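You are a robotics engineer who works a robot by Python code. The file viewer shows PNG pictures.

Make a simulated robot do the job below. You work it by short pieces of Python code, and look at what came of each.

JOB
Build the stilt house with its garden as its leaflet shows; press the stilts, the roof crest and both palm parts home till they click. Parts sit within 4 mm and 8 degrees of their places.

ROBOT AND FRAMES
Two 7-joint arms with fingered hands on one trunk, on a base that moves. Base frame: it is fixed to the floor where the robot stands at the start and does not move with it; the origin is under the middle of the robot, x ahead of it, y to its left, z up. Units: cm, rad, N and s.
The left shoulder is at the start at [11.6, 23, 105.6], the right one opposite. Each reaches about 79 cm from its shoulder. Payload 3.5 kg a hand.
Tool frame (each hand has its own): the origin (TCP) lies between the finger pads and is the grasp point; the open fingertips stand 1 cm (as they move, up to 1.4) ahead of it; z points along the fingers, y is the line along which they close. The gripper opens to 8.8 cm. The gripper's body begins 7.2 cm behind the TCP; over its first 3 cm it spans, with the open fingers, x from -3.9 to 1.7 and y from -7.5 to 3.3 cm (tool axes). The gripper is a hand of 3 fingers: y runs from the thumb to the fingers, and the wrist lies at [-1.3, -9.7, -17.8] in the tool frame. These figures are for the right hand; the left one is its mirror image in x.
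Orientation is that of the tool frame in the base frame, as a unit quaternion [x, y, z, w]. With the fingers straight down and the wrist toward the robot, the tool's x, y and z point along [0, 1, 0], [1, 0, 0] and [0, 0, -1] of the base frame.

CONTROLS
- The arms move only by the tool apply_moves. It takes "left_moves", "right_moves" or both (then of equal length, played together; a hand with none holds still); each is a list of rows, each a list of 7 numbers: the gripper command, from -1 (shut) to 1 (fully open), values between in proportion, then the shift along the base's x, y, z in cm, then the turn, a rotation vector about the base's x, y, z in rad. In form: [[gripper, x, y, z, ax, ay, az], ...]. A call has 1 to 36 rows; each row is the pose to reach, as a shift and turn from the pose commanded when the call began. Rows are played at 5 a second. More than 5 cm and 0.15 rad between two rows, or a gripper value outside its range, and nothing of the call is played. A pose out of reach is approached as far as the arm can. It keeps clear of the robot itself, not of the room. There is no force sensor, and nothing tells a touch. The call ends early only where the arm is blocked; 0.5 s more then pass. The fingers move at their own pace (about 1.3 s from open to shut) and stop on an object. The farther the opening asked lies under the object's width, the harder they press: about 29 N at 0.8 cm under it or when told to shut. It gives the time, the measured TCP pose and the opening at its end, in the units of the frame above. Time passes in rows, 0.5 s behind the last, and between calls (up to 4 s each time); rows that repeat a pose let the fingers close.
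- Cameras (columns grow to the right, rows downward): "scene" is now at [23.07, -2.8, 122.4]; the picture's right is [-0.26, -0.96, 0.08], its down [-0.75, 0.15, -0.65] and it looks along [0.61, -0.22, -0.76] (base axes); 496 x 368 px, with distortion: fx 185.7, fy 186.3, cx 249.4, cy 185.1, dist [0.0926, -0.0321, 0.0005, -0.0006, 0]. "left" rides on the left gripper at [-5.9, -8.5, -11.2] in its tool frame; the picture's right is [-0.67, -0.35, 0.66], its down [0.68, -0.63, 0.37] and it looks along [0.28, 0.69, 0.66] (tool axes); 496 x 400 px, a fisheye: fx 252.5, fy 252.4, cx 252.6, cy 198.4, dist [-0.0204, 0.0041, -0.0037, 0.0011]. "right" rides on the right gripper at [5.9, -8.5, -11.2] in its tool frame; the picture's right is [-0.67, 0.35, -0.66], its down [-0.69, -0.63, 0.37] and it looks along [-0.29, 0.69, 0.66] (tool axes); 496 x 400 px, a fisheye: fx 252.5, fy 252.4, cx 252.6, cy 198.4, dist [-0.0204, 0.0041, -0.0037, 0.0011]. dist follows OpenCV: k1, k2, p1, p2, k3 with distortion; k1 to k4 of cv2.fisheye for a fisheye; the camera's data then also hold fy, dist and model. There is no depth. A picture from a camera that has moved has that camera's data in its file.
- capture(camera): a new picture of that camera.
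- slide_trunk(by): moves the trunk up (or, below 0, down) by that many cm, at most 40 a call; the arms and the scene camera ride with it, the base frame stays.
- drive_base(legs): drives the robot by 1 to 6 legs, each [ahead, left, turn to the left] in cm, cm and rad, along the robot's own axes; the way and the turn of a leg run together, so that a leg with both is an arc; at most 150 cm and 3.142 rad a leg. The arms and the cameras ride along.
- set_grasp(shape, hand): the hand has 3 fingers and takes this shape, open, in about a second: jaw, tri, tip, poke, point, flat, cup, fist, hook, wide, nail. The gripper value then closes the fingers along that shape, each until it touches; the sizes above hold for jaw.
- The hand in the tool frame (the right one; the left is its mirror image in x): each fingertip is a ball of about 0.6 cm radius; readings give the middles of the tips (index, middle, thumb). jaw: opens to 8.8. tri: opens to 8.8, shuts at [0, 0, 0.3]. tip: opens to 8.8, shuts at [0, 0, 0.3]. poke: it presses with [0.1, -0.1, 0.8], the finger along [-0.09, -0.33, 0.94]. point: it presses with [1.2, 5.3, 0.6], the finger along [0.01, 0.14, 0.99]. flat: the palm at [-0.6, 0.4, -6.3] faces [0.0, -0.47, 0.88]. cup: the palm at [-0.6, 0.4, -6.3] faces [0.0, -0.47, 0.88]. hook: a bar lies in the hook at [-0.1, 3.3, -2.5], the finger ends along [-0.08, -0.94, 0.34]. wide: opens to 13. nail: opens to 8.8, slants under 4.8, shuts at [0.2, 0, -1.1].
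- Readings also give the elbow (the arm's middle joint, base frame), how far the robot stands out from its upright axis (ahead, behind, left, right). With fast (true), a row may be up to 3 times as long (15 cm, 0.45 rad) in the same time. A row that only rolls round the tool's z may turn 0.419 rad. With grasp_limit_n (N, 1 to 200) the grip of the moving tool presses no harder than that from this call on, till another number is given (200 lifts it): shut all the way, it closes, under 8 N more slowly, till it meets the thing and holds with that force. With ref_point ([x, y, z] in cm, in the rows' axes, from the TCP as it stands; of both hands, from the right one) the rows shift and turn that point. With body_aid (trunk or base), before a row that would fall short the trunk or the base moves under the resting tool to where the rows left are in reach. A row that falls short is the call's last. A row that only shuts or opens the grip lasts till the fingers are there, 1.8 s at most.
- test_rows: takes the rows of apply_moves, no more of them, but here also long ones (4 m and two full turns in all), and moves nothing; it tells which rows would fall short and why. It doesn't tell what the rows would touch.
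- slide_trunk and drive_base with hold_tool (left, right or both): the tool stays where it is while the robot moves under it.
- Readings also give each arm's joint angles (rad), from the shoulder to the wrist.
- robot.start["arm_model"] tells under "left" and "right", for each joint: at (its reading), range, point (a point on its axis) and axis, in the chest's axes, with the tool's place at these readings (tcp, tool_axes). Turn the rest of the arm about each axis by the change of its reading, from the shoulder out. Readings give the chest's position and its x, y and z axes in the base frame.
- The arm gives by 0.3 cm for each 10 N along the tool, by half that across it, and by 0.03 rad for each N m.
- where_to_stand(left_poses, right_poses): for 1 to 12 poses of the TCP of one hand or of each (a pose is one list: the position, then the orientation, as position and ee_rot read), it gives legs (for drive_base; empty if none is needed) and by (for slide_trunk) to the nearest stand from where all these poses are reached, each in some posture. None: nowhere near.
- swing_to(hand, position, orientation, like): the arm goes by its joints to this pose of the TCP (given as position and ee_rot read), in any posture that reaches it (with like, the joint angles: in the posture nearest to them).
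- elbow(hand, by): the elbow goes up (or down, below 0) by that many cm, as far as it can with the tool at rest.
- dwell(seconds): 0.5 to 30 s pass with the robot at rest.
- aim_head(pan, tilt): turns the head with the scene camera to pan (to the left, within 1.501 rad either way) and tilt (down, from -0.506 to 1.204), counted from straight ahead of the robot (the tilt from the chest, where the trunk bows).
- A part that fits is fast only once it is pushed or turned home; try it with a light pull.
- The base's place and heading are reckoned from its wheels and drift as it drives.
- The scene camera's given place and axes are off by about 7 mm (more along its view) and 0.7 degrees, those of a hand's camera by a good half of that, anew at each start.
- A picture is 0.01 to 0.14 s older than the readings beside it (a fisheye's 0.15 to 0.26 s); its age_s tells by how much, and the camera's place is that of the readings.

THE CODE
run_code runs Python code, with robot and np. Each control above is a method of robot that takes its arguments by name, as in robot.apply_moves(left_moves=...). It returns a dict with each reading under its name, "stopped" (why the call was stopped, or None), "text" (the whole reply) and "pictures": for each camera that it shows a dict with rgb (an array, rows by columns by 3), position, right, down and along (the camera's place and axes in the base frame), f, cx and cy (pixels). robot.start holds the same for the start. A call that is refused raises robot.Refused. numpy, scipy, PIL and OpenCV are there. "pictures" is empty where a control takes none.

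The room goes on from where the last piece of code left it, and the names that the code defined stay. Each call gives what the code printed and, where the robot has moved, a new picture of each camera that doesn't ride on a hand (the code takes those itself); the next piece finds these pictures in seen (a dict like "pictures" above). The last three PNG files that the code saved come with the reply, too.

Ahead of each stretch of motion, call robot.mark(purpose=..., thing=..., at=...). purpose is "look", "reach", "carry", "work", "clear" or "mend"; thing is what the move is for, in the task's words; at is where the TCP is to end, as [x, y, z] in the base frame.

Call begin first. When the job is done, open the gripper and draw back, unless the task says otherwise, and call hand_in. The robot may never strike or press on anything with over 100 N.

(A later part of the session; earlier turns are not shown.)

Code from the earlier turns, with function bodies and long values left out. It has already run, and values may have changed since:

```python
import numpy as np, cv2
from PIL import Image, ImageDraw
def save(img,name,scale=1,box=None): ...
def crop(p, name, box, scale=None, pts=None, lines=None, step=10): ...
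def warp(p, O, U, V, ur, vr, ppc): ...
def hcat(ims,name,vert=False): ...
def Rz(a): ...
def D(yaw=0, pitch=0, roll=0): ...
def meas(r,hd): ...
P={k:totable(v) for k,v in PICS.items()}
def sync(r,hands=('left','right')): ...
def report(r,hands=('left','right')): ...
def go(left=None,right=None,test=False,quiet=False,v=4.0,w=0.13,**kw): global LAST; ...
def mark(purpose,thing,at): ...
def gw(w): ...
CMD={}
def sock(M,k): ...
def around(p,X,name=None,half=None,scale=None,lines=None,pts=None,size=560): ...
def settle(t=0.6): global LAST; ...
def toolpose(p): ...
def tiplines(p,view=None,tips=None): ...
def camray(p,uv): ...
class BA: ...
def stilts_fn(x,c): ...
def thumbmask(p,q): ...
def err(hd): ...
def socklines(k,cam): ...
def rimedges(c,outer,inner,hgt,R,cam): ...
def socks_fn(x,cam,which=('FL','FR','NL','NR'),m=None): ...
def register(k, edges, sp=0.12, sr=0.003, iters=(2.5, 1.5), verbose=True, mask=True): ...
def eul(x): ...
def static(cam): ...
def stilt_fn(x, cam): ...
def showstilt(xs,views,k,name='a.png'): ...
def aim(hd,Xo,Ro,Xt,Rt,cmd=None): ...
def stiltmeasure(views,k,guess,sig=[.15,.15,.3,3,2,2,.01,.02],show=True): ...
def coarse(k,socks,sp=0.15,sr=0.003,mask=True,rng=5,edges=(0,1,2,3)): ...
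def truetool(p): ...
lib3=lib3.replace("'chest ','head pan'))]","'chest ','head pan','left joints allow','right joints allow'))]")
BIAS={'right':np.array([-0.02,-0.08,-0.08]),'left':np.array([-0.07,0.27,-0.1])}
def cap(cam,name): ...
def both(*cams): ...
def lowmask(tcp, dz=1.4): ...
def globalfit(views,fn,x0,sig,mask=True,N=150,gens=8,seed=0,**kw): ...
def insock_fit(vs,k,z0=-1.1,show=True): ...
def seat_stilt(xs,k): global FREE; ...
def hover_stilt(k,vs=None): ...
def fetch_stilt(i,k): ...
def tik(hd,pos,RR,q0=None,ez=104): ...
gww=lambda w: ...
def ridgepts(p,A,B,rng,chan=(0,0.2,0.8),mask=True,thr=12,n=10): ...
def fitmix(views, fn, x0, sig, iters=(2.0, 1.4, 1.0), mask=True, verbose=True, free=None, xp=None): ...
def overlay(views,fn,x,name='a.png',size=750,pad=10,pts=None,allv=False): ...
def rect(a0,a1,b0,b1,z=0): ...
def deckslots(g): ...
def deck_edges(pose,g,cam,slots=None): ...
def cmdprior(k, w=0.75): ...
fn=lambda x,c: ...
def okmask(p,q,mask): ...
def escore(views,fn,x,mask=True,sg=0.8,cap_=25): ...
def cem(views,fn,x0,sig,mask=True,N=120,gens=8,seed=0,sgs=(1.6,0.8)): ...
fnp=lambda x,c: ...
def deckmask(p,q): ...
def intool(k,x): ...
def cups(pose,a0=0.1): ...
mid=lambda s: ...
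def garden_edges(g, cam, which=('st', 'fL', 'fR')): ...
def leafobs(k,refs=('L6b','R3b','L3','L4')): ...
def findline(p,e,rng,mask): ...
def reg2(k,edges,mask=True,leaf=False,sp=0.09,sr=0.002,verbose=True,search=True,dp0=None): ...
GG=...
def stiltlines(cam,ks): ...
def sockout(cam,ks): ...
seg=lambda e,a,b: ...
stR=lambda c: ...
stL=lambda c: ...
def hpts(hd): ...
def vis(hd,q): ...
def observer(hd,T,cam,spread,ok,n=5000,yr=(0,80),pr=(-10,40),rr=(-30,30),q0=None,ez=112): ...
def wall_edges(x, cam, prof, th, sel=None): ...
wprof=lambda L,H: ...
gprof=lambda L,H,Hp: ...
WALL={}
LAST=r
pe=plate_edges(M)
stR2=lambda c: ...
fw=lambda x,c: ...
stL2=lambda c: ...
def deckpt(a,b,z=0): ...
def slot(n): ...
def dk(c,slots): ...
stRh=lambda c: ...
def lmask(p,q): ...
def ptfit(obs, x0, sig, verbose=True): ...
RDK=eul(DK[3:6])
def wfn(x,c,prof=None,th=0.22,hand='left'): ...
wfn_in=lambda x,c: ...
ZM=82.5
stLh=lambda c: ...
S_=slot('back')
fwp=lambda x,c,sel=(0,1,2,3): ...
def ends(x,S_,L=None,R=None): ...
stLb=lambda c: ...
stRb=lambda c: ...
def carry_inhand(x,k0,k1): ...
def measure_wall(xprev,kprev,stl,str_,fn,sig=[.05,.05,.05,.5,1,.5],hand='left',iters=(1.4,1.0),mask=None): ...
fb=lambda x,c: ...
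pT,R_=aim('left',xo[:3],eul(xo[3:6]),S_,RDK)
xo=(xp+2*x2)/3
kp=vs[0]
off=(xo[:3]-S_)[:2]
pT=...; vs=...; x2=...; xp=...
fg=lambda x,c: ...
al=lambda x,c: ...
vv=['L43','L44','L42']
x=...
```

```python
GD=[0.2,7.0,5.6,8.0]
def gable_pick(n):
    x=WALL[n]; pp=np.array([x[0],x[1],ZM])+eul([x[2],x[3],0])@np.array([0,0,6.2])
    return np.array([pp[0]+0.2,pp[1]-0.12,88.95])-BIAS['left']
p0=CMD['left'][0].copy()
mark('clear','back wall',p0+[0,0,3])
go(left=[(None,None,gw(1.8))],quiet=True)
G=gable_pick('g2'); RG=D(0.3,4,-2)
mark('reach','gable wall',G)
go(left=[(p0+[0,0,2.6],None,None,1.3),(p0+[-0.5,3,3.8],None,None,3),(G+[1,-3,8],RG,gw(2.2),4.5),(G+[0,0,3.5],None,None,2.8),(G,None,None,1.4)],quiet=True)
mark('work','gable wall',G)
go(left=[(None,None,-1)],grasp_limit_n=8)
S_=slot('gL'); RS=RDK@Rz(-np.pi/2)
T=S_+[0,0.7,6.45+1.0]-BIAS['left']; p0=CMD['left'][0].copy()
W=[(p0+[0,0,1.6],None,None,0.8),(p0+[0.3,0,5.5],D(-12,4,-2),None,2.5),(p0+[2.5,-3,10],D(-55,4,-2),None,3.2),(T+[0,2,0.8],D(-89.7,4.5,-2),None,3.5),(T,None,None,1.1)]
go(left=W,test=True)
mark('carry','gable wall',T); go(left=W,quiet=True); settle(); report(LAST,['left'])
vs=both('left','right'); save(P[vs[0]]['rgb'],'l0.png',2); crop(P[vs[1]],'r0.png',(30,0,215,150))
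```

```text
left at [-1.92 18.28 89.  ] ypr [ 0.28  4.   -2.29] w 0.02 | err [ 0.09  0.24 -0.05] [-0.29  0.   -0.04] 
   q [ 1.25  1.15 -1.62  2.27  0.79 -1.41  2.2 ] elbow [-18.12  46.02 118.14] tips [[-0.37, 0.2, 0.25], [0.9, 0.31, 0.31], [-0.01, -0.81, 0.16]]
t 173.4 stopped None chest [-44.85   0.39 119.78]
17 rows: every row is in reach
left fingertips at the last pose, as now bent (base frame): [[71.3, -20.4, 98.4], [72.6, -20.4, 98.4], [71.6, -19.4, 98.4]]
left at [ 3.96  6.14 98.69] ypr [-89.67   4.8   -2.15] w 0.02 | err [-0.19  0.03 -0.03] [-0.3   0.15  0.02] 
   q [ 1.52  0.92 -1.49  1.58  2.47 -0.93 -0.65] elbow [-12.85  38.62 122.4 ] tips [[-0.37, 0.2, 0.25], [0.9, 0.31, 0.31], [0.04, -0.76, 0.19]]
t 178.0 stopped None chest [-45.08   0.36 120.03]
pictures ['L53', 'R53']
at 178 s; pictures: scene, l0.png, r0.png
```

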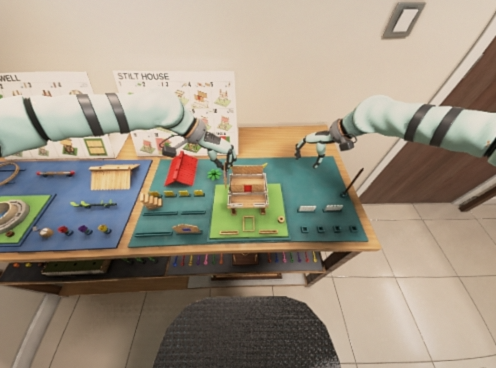

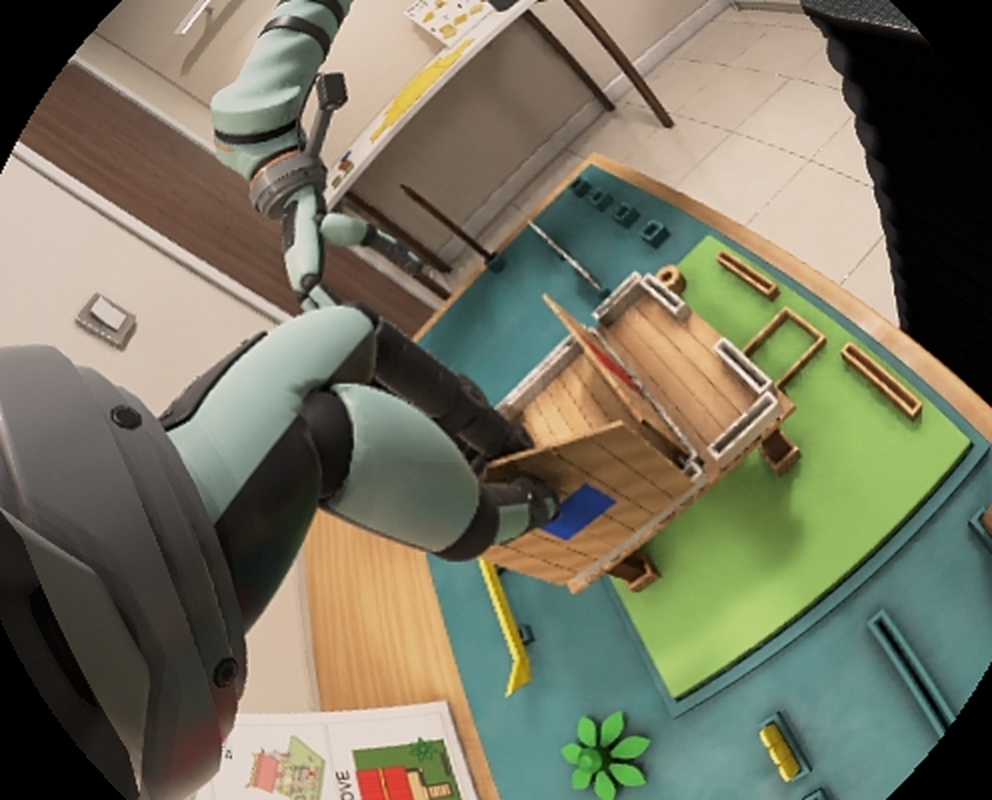

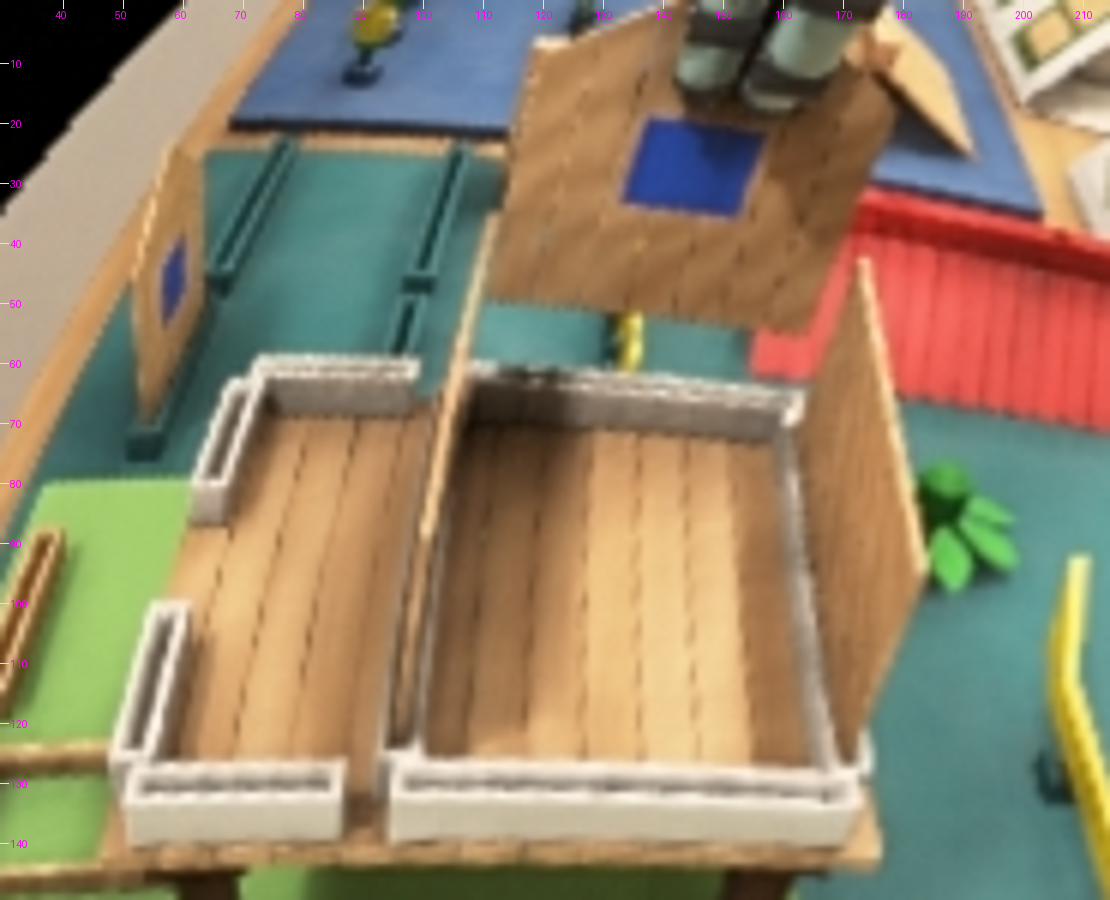

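```python
stLg=lambda c:dk(c,['pR','fL','fR','pL'])+garden_edges(GG,c,('fL','fR','st'))+[seg(pe[3],0,1),seg(pe[2],0,1),seg(pe[0],0,0.3)]
reg2('L53',stLg,mask=lmask); reg2('R53',stRb,leaf=True)
gp=gprof(*GD[1:]); fgp=lambda x,c,sel=None:wall_edges(x,c,gp,GD[0],sel)
xw=ptfit([('L53',(0,-3.5,5.6),(310,210.5)),('L53',(-.1,-3.5,0),(346,240.5)),('L53',(-.1,3.5,0),(283.5,292.5)),('R53',(.1,3.5,0),(164.2,55)),('R53',(0,-3.5,5.6),(118.7,6.5)),('R53',(0,3.5,5.6),(178.3,15))],list(S_+[0,.7,1])+[-89.7,0,0],[.5,.5,.5,3,5,3])
fgl=lambda x,c:fgp(x,c,(0,1,3,4) if c['cam']=='left' else (0,1,3,4))
x2=fitmix(['L53','R53'],fgl,xw,[.05,.05,.05,.5,1,.5],iters=(1.4,1.0),mask=lmask)
ends(xw,S_,7,RS); ends(x2,S_,7,RS)
overlay(['L53','R53'],fgp,x2,allv=True)
```

```text
reg L53 true-cmd [-0.15  0.32 -0.05] rot [-0.22  1.51  0.83] 190 0 med 0.10
reg R53 true-cmd [ 0.   -0.03  0.01] rot [ 0.27  0.27 -2.62] 178 18 med 0.10
pt [3.963, 6.689, 92.42, -88.728, -0.971, -0.888] [[0.8, -0.3], [1.2, -1.3], [-1.9, 1.1], [-0.8, -0.3], [1.4, 0.3], [0.5, 1.2]]
[4.039, 6.644, 92.325, -88.737, -0.356, -1.095] 
  +- [0.01, 0.01, 0.01, 0.27, 0.19, 0.2] 
   {'L53': (29, 0.17), 'R53': (25, 0.17)} {}
ends [array([-1.11,  3.49,  1.2 ]), array([-1.  , -3.51,  1.3 ])] tilt -0.9712686089354482
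ends [array([-1.07,  3.56,  1.09]), array([-0.95, -3.44,  1.21])] tilt -0.3556331596638579
at 178 s; pictures: a.png
```

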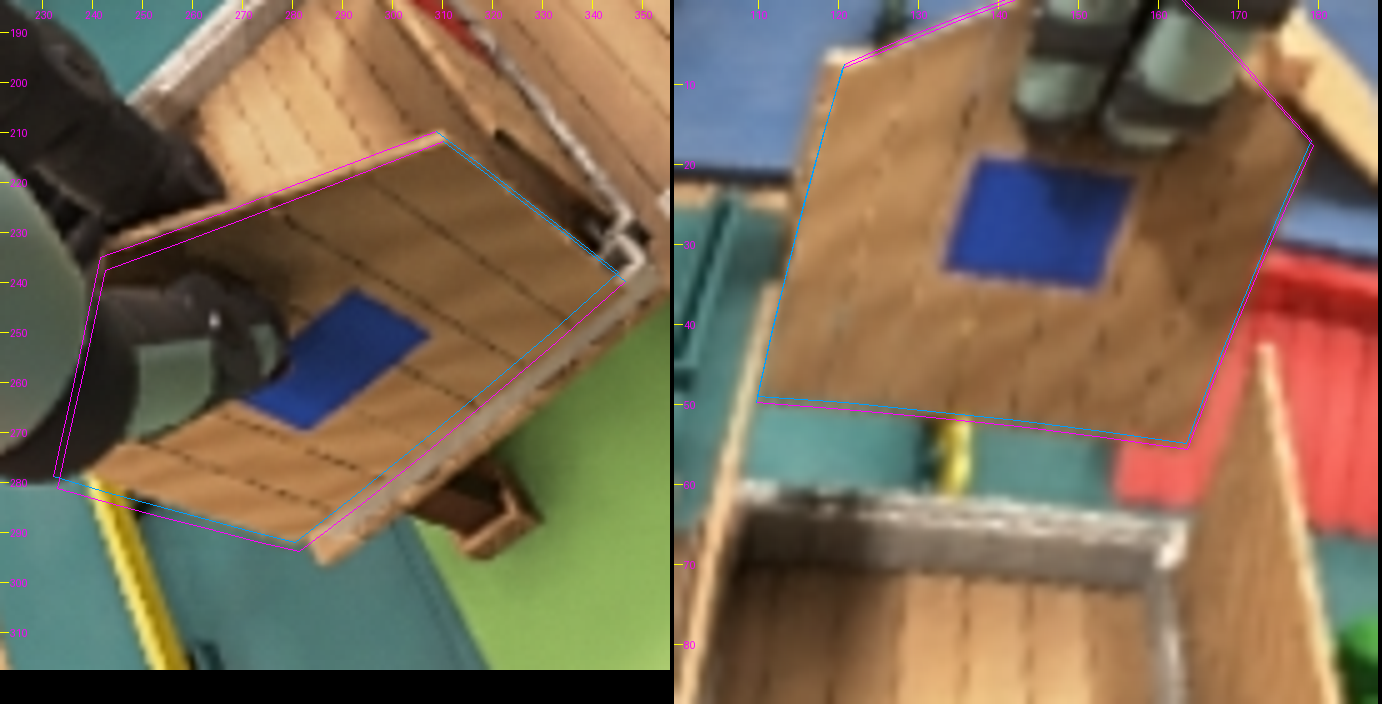

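```python
def win_edges(x,c,w,z0,z1,th=0.2):
    c0=np.asarray(x[:3]); R=eul(x[3:6]); sd=np.sign(((c['position']-c0)@R)[0])*th/2
    q=[c0+R@np.array([sd,b,z]) for b,z in((-w,z0),(w,z0),(w,z1),(-w,z1))]; return [(q[i],q[(i+1)%4],True,'e') for i in range(4)]
def gfull(x,c,sel=(0,1,3,4)): return wall_edges(x,c,gprof(x[6],x[7],x[8]),0.2,sel)+win_edges(x,c,*x[9:12])
x0=list(x2)+[7,5.6,8,1.17,2.3,4.1]
xg=cem(['L53','R53'],gfull,x0,[.08,.06,.08,.5,1,1,.1,.15,.15,.08,.2,.2],mask=lmask,N=200,gens=10)
xg=fitmix(['L53','R53'],gfull,xg,[.1,.1,.1,1,1,1,.1,.2,.2,.1,.2,.2],iters=(1.4,1.0),mask=lmask); ends(xg,S_,xg[6],RS)
overlay(['L53','R53'],gfull,xg,allv=True)
```

```text
[4.044, 6.649, 92.308, -91.351, 1.292, -0.328, 7.01, 5.59, 7.997, 1.193, 2.591, 4.578] 
  +- [0.01, 0.01, 0.02, 0.2, 0.19, 0.2, 0.02, 0.03, 0.05, 0.01, 0.02, 0.02] 
   {'L53': (74, 0.13), 'R53': (61, 0.16)} {}
ends [array([-0.91,  3.57,  1.12]), array([-1.12, -3.44,  1.15])] tilt 1.2923885877711998
at 178 s; pictures: a.png
```

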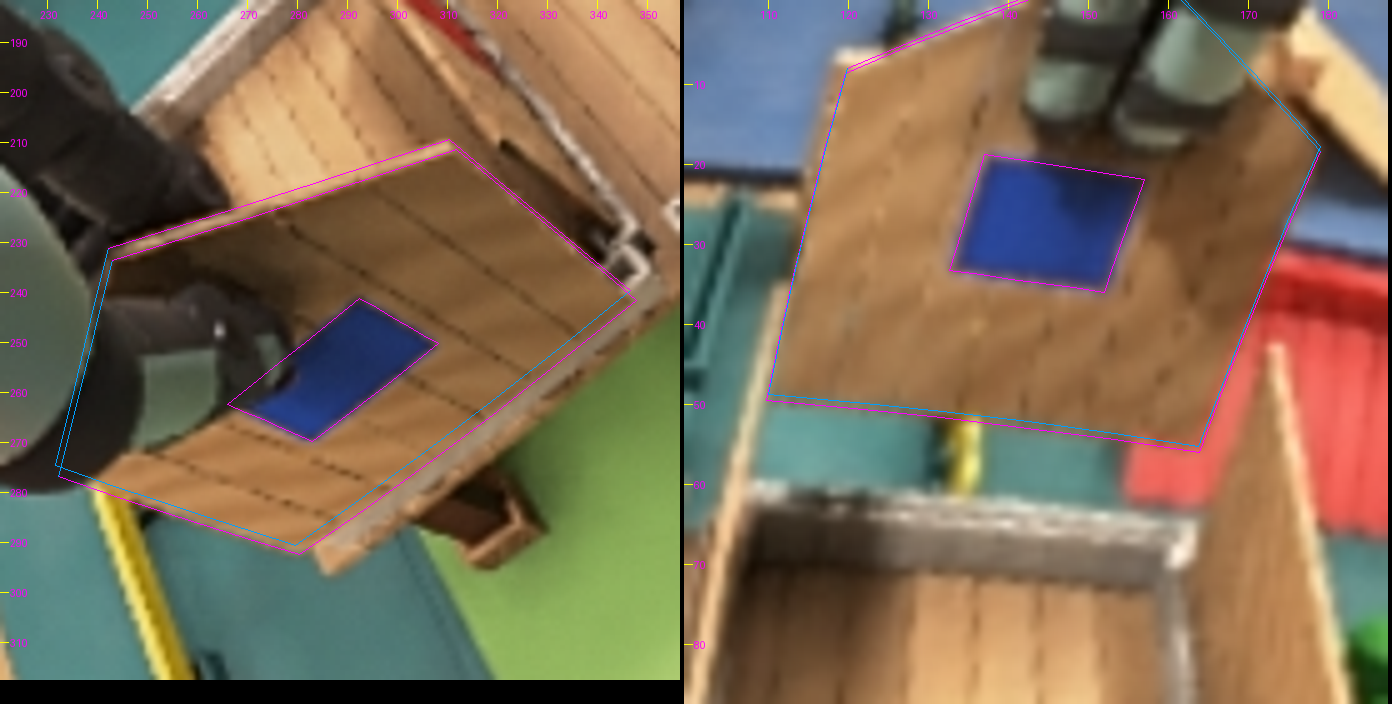

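```python
GDIM=xg[6:].copy(); fgab=lambda x,c,sel=(0,1,3,4):gfull(np.concatenate([x[:6],GDIM]),c,sel)
def home_in(x,kp,S_,RS,L,fn,stl,str_,hand='left',h=0.3,tol=0.07,maxit=3,depth=0.95,thing='wall',mask=None,fn_in=None,sig=[.06,.06,.06,.7,1,.7]):
    # line the foot up h over the slot, measure, repeat while off; then lower it in
    for it in range(maxit):
        pT,R_=aim(hand,x[:3],eul(x[3:6]),S_,RS)
        mark('carry',thing,pT-[0,0,depth])
        go(**{hand:[(pT+[0,0,h],R_,None,0.45,3 if it==0 else 2)]},quiet=True); settle(0.5)
        x2,xp,vs=measure_wall(x,kp,stl,str_,fn,sig=sig,hand=hand,mask=mask,iters=(1.8,1.3,1.0)); kp=vs[0] if hand=='left' else vs[1]
        ends(xp,S_,L,RS); ends(x2,S_,L,RS); x=(xp+3*x2)/4
        e=np.array([RS.T@(x[:3]+eul(x[3:6])@np.array([0,s_*L/2,0])-S_)-[0,s_*L/2,0] for s_ in(1,-1)]); h=max(0.18,h-0.1)
        if abs(e[:,:2]).max()<tol+0.03: break
    else:
        overlay(vs,fn,x2,allv=True); print('not centred yet'); return x,kp,False
    off=(x[:3]-S_)[:2]; pT=CMD[hand][0]-[0.7*off[0],0.7*off[1],x[2]-S_[2]]
    go(**{hand:[(pT+[0,0,0.05],None,None,0.2),(pT-[0,0,depth],None,None,0.25)]},quiet=True); settle(0.5)
    x2,xp,vs=measure_wall(x,kp,stl,str_,fn_in or fn,sig=[.1,.1,.3,1,2,3],iters=(2.5,1.5,1),hand=hand,mask=mask); ends(xp,S_,L,RS); ends(x2,S_,L,RS)
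    overlay(vs,fn,x2,allv=True); return x2,(vs[0] if hand=='left' else vs[1]),True
x,kp,ok=home_in(xg[:6],'L53',S_,RS,7.0,fgab,stLg,stRb,thing='gable wall',fn_in=lambda x,c:fgab(x,c,(1,3,4)))
```

```text
pictures ['L54', 'R54']
true-cmd [-0.23  0.31 -0.01]
ends [array([-0.  ,  3.43,  0.34]), array([-0.05, -3.57,  0.34])] tilt 0.3435951202578367
ends [array([-0.02,  3.43,  0.34]), array([-0.07, -3.57,  0.34])] tilt 0.6554095885116471
pictures ['L55', 'R55']
true-cmd [-0.08  0.25 -0.01]
ends [array([ 0.07,  3.63, -0.95]), array([ 0.02, -3.37, -0.95])] tilt 0.5600835651738174
ends [array([ 0.01,  3.51, -1.  ]), array([-0.03, -3.49, -0.87])] tilt 1.224579512934544
at 181 s; pictures: scene, a.png
```

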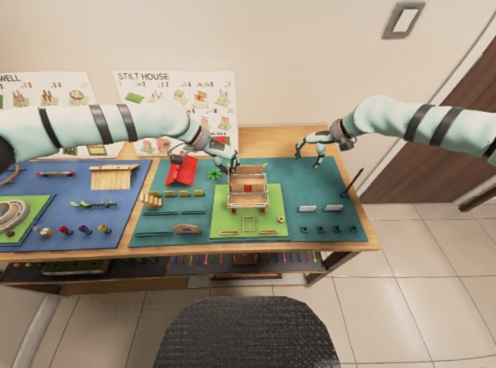

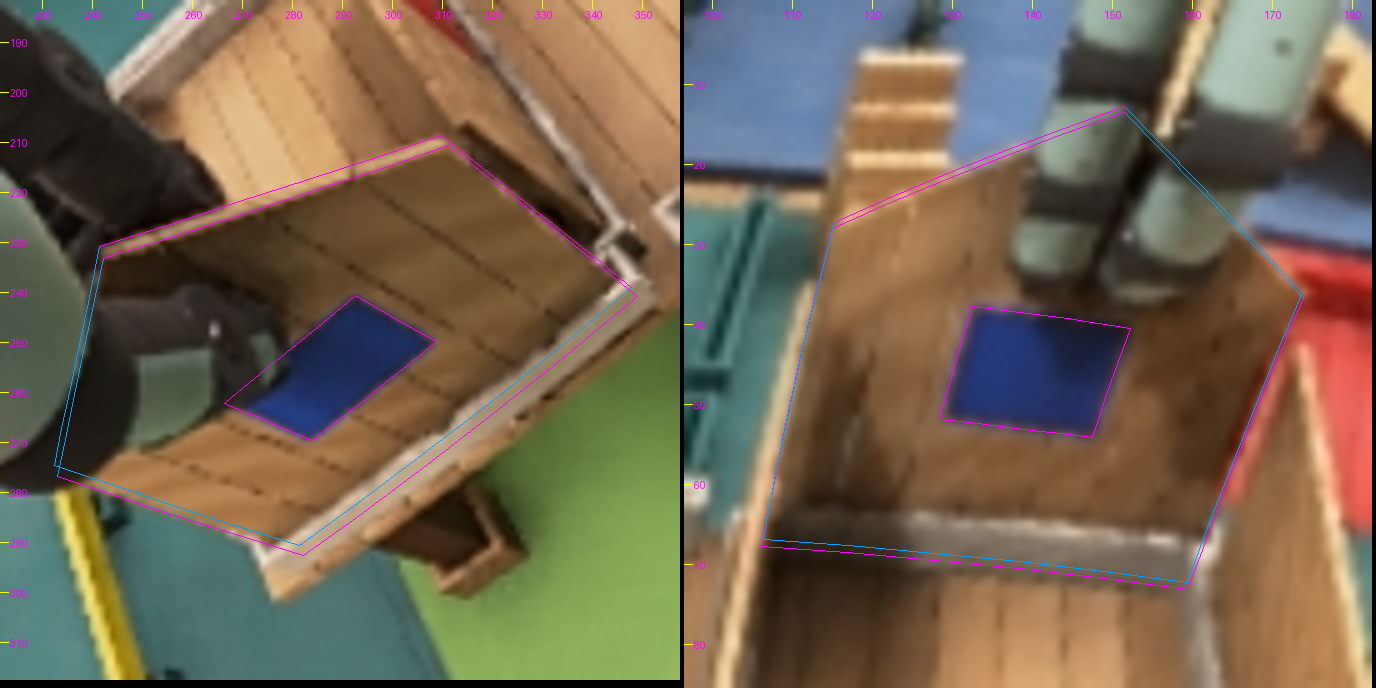

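```python
p0=CMD['left'][0].copy()
mark('clear','gable wall',p0+[0,0,3.3])
go(left=[(None,None,gw(1.8))],quiet=True)
G=gable_pick('g1'); RG=D(0.3,4,-2)
mark('reach','gable wall',G)
go(left=[(p0+[0,0,3.2],None,None,1.6),(p0+[-2,3,4],D(-75,4,-2),None,3),(G+[1.5,-1,8],D(-8,4,-2),gw(2.2),4.5),(G+[0,0,3.5],RG,None,2.8),(G,None,None,1.4)],quiet=True,w=0.145)
mark('work','gable wall',G)
go(left=[(None,None,-1)],grasp_limit_n=8)
S_=slot('gR')
T=S_+[0,-0.75,6.45+1.0]-BIAS['left']; p0=CMD['left'][0].copy()
W=[(p0+[0,0,1.6],None,None,0.8),(p0+[1,0,6.5],D(-12,4,-2),None,2.5),((-5,10,102),D(-55,4,-2),None,3.5),((-1.5,3,104.5),D(-80,4,-2),None,3.5),(T+[-0.5,0.6,5.3],D(-89,5,-2),None,3.5),(T+[0,0,2.5],None,None,2.5),(T,None,None,1.25)]
go(left=W,test=True)
mark('carry','gable wall',T); go(left=W,quiet=True); settle(); report(LAST,['left'])
vs=both('left','right'); save(P[vs[0]]['rgb'],'l0.png',2); crop(P[vs[1]],'r0.png',(40,20,215,160))
```

```text
NOTE ['left hand out of reach, approached as far as the arm can: row 13 (row 13: joint 4 at its end (1 is at the shoulder); short by 1.2 cm and 0.105 rad)']
left at [-6.94 16.47 97.34] ypr [-14.09   3.94  -2.11] w 0.0 | err [ 2.16 -1.51  8.29] [ -0.11   0.07 -14.4 ] 
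   q [ 2.15  1.09 -2.42  2.52  0.61 -1.02  2.47] elbow [-17.71  39.48 136.51] tips [[-0.52, 0.35, 0.46], [0.95, 0.38, 0.33], [-0.08, -0.39, 0.32]]
t 187.2 stopped None chest [-45.11   0.53 119.82]
23 rows: left hand would fall short: row 9 (row 9: joint 3 at its end (1 is at the shoulder); short by 1.4 cm and 0.105 rad; another posture of the arm reaches the last pose; with body_aid the robot looks for a place from which the rows are in reach)
left fingertips at the last pose, as now bent (base frame): [[75.4, -34.7, 106.7], [76.8, -34.8, 106.8], [76.0, -34.1, 106.7]]
NOTE ['left hand out of reach, approached as far as the arm can: row 9 (row 9: joint 3 at its end (1 is at the shoulder); short by 1.5 cm and 0.105 rad)']
left at [ -4.12  12.14 107.2 ] ypr [-48.98   3.99  -2.03] w 0.0 | err [-8.34 18.9   8.48] [ 0.95  0.4  40.02] 
   q [ 2.55  1.09 -2.56  2.28  1.19 -0.1   1.08] elbow [-23.74  37.98 144.21] tips [[-0.49, 0.02, 0.31], [0.99, 0.36, 0.32], [0.24, -0.39, 0.29]]
t 190.5 stopped None chest [-45.02   0.45 119.84]
pictures ['L56', 'R56']
at 191 s; pictures: scene, l0.png, r0.png
```

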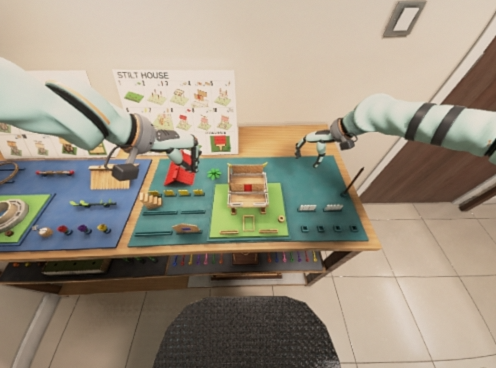

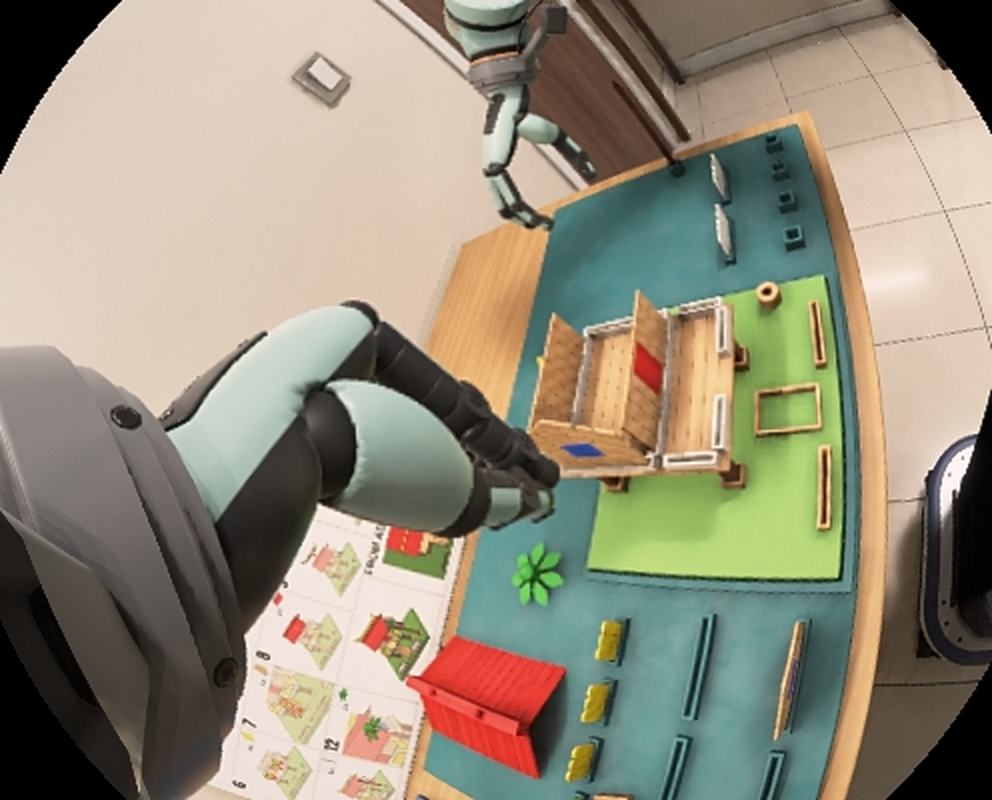

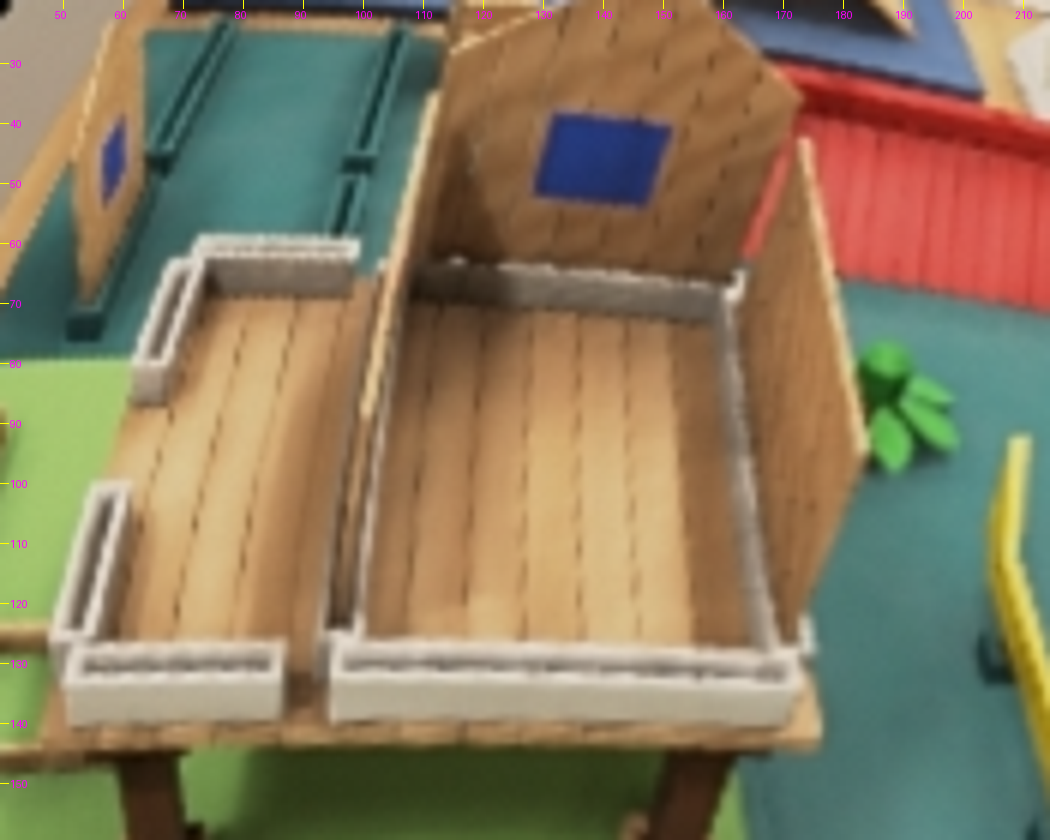

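```python
lib3=lib3.replace("""    for a in range(0,n,36):
        r=robot.apply_moves""","""    for a in range(0,n,36):
        tr=robot.test_rows(**{hd+'_moves':rows(hd,s[a:a+36]) for hd,s in seqs.items()})['text']
        if 'every row is in reach' not in tr: raise RuntimeError('not played: '+tr.split('\\n')[0])
        r=robot.apply_moves""").replace("        if r['stopped']:","        if r['stopped'] or any('out of reach' in l for l in extra):")
cap_keep=cap; exec(lib3); cap=cap_keep; open('lib3.py','w').write(lib3)
mark('mend','gable wall',meas(LAST,'left')[0])
LAST=robot.elbow(hand='left',by=-24); settle(0.5); sync(LAST,['left']); CMD['left'][2]=-1; report(LAST,['left'])
vs=both('left'); stAll=lambda c:dk(c,['pR','fL','fR','pL'])+garden_edges(GG,c)+[seg(pe[3],0,1),seg(pe[2],0,1),seg(pe[0],0,0.3),seg(pe[1],0.6,1)]
BIAS['left']=np.zeros(3); reg2(vs[0],stAll,mask=lmask,sp=0.15); BIAS['left']=truetool(P[vs[0]])[0]-CMD['left'][0]
G=gable_pick('g1')
W=[(G+[2.5,-1.5,9],D(-35,4,-2),gw(2.2),4),(G+[0.6,0,4],D(-6,3,-2),None,2.8),(G+[0,0,2.3],D(0.3,3,-2),None,2),(G,None,None,1.2)]
go(left=W,test=True)
```

```text
left at [ -4.15  12.09 107.21] ypr [-49.44   3.95  -2.12] w 0.0 | err [0. 0. 0.] [0. 0. 0.] 
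   q [ 1.18  1.26 -0.86  2.29  1.7  -1.22  0.84] elbow [-20.73  47.96 120.82] tips [[-0.49, 0.02, 0.31], [0.99, 0.36, 0.32], [0.24, -0.39, 0.29]]
t 193.2 stopped None chest [-45.11   0.47 119.96]
pictures ['L57']
reg L57 true-cmd [-0.1   0.1  -0.04] rot [0.06 1.24 0.71] 182 0 med 0.11
10 rows: every row is in reach
left fingertips at the last pose, as now bent (base frame): [[57.2, -10.5, 88.8], [57.2, -9.0, 88.7], [56.7, -9.9, 88.7]]
at 195 s; pictures: scene
```

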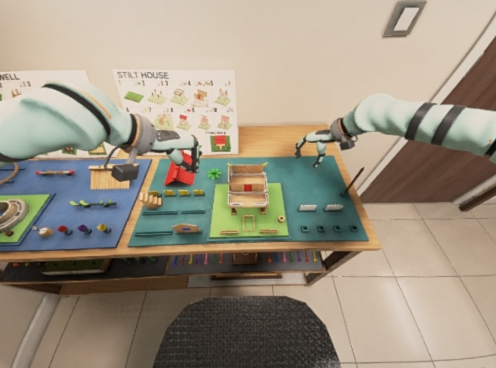

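```python
mark('reach','gable wall',G); go(left=W)
mark('work','gable wall',G)
go(left=[(None,None,-1)],grasp_limit_n=8)
T=S_+[0,-0.75,6.45+1.0]-BIAS['left']; p0=CMD['left'][0].copy()
W=[(p0+[0,0,1.6],None,None,0.8),(p0+[2,-0.5,5.5],D(-20,4,-2),None,2.5),((-4.5,11,101),D(-62,4,-2),None,3.5),((-1.5,3,104.5),D(-82,4,-2),None,3.5),(T+[-0.5,0.6,5.3],D(-89,5,-2),None,3.5),(T+[0,0,2.5],None,None,2.5),(T,None,None,1.25)]
go(left=W,test=True)
cap('left','L57g'); crop(P['L57g'],'a.png',(180,130,400,320),5)
```

```text
left at [-9.21 18.25 89.1 ] ypr [ 0.41  2.97 -1.82] w 2.14 | err [-0.05  0.13  0.11] [0.18 0.03 0.12] 
   q [ 0.16  0.63 -0.52  2.46  0.76 -1.97  1.5 ] elbow [-35.58  41.04  95.  ] tips [[-0.5, 1.73, 0.34], [0.92, 1.7, 0.27], [0.03, -1.81, 0.34]]
t 197.7 stopped None chest [-45.21   0.36 119.86]
left at [-9.22 18.23 89.12] ypr [ 0.41  2.97 -1.82] w 0.0 | err [-0.05  0.11  0.13] [0.18 0.03 0.12] 
   q [ 0.16  0.63 -0.51  2.46  0.76 -1.97  1.5 ] elbow [-35.58  41.04  95.  ] tips [[-0.54, 0.53, 0.37], [0.94, 0.57, 0.36], [0.09, -0.74, 0.28]]
t 199.0 stopped None chest [-45.22   0.36 119.86]
21 rows: every row is in reach
left fingertips at the last pose, as now bent (base frame): [[72.9, -33.5, 98.4], [74.4, -33.4, 98.3], [73.2, -32.2, 98.3]]
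at 199 s; pictures: scene, a.png
```

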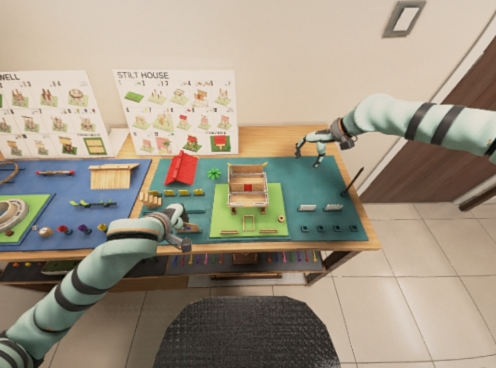

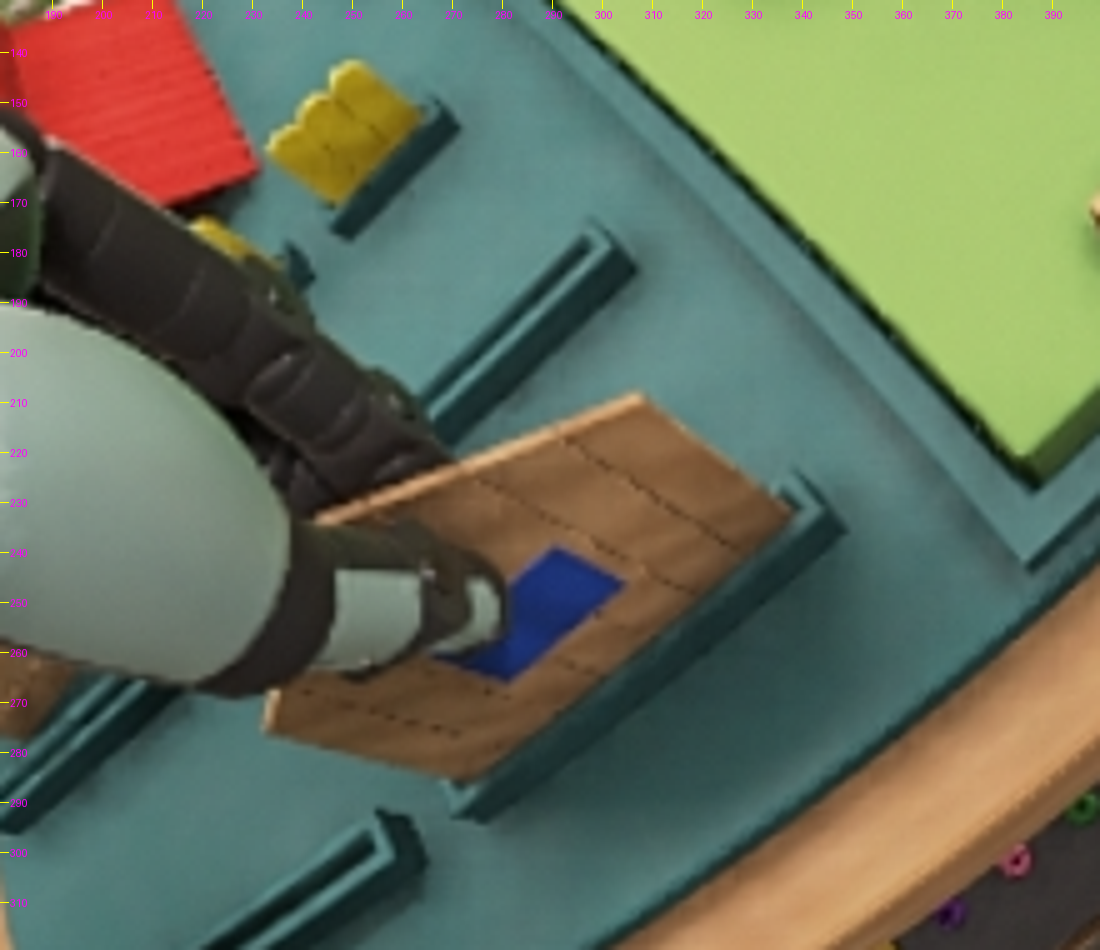

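```python
mark('carry','gable wall',T); go(left=W,quiet=True); settle(); report(LAST,['left'])
vs=both('left','right')
stLg2=lambda c:dk(c,['pR','fL','fR','pL'])+garden_edges(GG,c,('fL','fR','st'))+[seg(pe[2],0,1),seg(pe[1],0.6,1)]
stRg2=lambda c:stR2(c)+dk(c,['pR','fL','fR'])
reg2(vs[0],stLg2,mask=lmask); reg2(vs[1],stRg2,leaf=True)
xg=cem(vs,fgab,list(S_+[0,-0.75,1.0])+[-89.7,0,0],[.2,.3,.15,3,3,2],mask=lmask,N=200,gens=10)
xg=fitmix(vs,fgab,xg,[.1,.1,.1,1,1,1],iters=(1.4,1.0),mask=lmask); ends(xg,S_,7,RS)
overlay(vs,fgab,xg,allv=True)
```

```text
left at [ 4.23 -6.53 98.6 ] ypr [-88.63   4.9   -2.09] w 0.0 | err [ 0.09  0.09 -0.06] [0.09 0.09 0.36] 
   q [ 1.09  0.25 -0.58  1.37  1.77 -1.68 -0.07] elbow [-12.97  24.63 105.67] tips [[-0.54, 0.54, 0.3], [0.88, 0.52, 0.37], [-0.03, -0.4, 0.29]]
t 204.4 stopped None chest [-45.08   0.41 119.88]
pictures ['L58', 'R58']
reg L58 true-cmd [ 0.01  0.2  -0.09] rot [-0.69  1.07  1.49] 160 0 med 0.10
reg R58 true-cmd [ 0.02 -0.09 -0.01] rot [ 0.03  0.4  -2.57] 160 18 med 0.11
[4.052, -6.784, 92.137, -82.261, -1.122, -3.114] 
  +- [0.01, 0.01, 0.01, 0.16, 0.13, 0.18] 
   {'L58': (56, 0.11), 'R58': (83, 0.29)} {}
ends [array([0.55, 3.46, 0.78]), array([ 1.45, -3.47,  1.15])] tilt -1.1224663450179055
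at 204 s; pictures: scene, a.png
```

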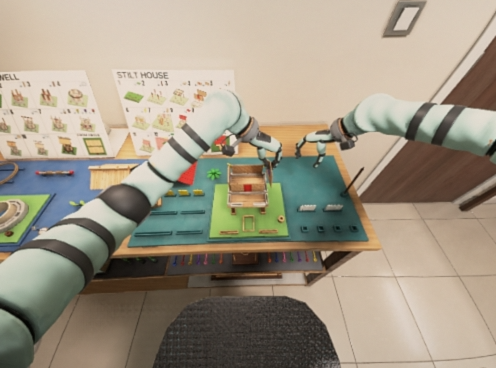

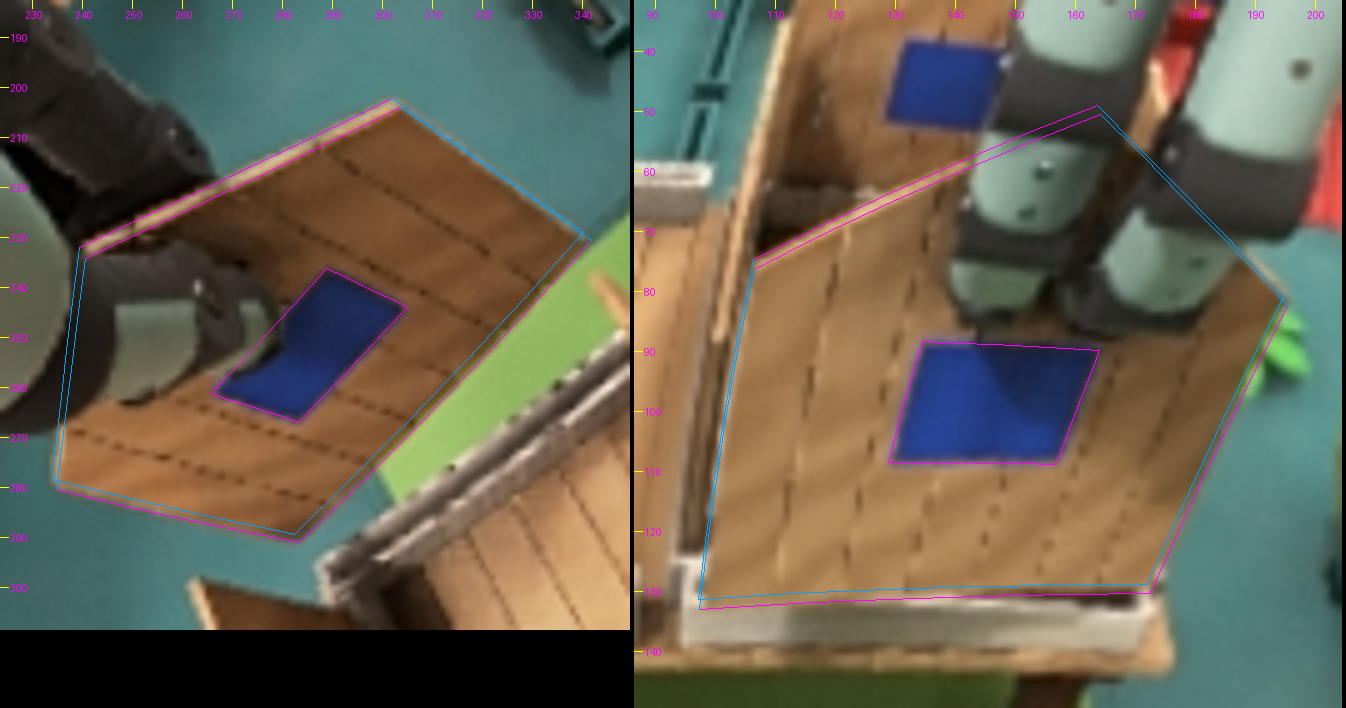

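```python
x,kp,ok=home_in(xg[:6],'L58',S_,RS,7.0,fgab,stLg2,stRg2,thing='gable wall',h=0.4,fn_in=lambda x,c:fgab(x,c,(1,3,4))); print(LAST['left_fingertips'])
```

```text
pictures ['L59', 'R59']
true-cmd [-0.1   0.23 -0.05]
ends [array([0.01, 3.37, 0.44]), array([ 0.01, -3.63,  0.43])] tilt -0.2667452889412818
ends [array([0.02, 3.39, 0.46]), array([ 0.  , -3.61,  0.41])] tilt -0.22921129989358258
pictures ['L60', 'R60']
true-cmd [-0.07  0.22 -0.01]
ends [array([0.04, 3.57, 0.36]), array([ 0.02, -3.43,  0.32])] tilt -0.20142806666000945
ends [array([0.04, 3.57, 0.39]), array([ 0.03, -3.43,  0.33])] tilt -0.4677912223886452
pictures ['L61', 'R61']
true-cmd [-0.08  0.17  0.01]
ends [array([ 0.01,  3.5 , -0.91]), array([ 0.  , -3.5 , -0.95])] tilt 0.06031024670127665
ends [array([-0.  ,  3.47, -0.95]), array([-0.04, -3.53, -0.96])] tilt 0.630892107909101
[[-0.54, 0.54, 0.3], [0.88, 0.52, 0.37], [-0.03, -0.4, 0.29]]
at 209 s; pictures: scene, a.png
```

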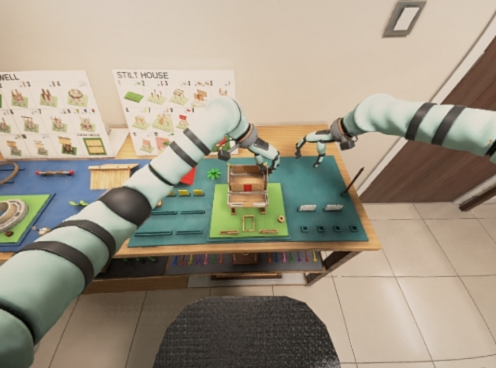

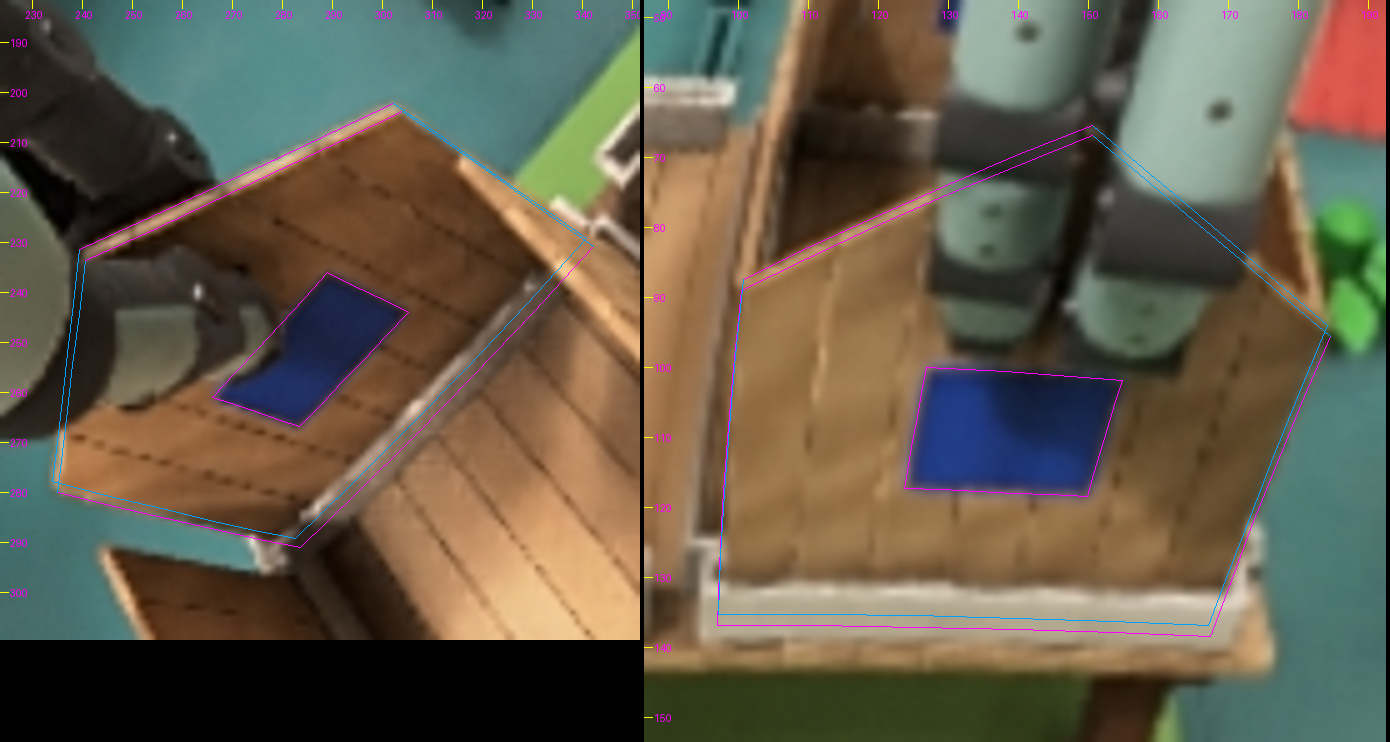

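```python
BIAS['left']=np.array([-0.07,0.17,-0.03])
reg2('L57g',stL2,leaf=True,mask=lmask,dp0=np.zeros(6))
ims=[]
for k in('L43','L42','R40','L57'):
    ims.append(around(P[k],[[3.6,15.5,82.5],[3.6,33.5,82.5],[3.6,15.5,85.5]],size=700))
hcat([hcat(ims[:2],None),hcat(ims[2:],None)],'a.png',True)
def front(k,u,vr,zr,ppc=40):
    im=Image.fromarray(warp(P[k],[u,vr[1],zr[1]],[0,-1,0],[0,0,-1],(0,vr[1]-vr[0]),(0,zr[1]-zr[0]),ppc)); dr=ImageDraw.Draw(im)
    for v in range(int(vr[0])+1,int(vr[1])+1):
        for z in range(int(zr[0])+1,int(zr[1])+1):
            X,Y=(vr[1]-v)*ppc,(zr[1]-z)*ppc; dr.line([X-2,Y,X+2,Y],fill=(255,0,255)); dr.line([X,Y-2,X,Y+2],fill=(255,0,255))
            if v==int(vr[1]): dr.text((2,Y-5),str(z),fill=(255,255,255))
        dr.text((X-6,2),str(v),fill=(255,255,255))
    return im
hcat([front(k,4.0,(14.5,34.5),(81.8,87)) for k in('L43','L42','R40','L57g')],'b.png',True)
```

```text
reg L57g true-cmd [-0.12  0.02  0.12] rot [ 1.56 -1.4   0.18] 147 24 med 0.10
at 209 s; pictures: a.png, b.png
```

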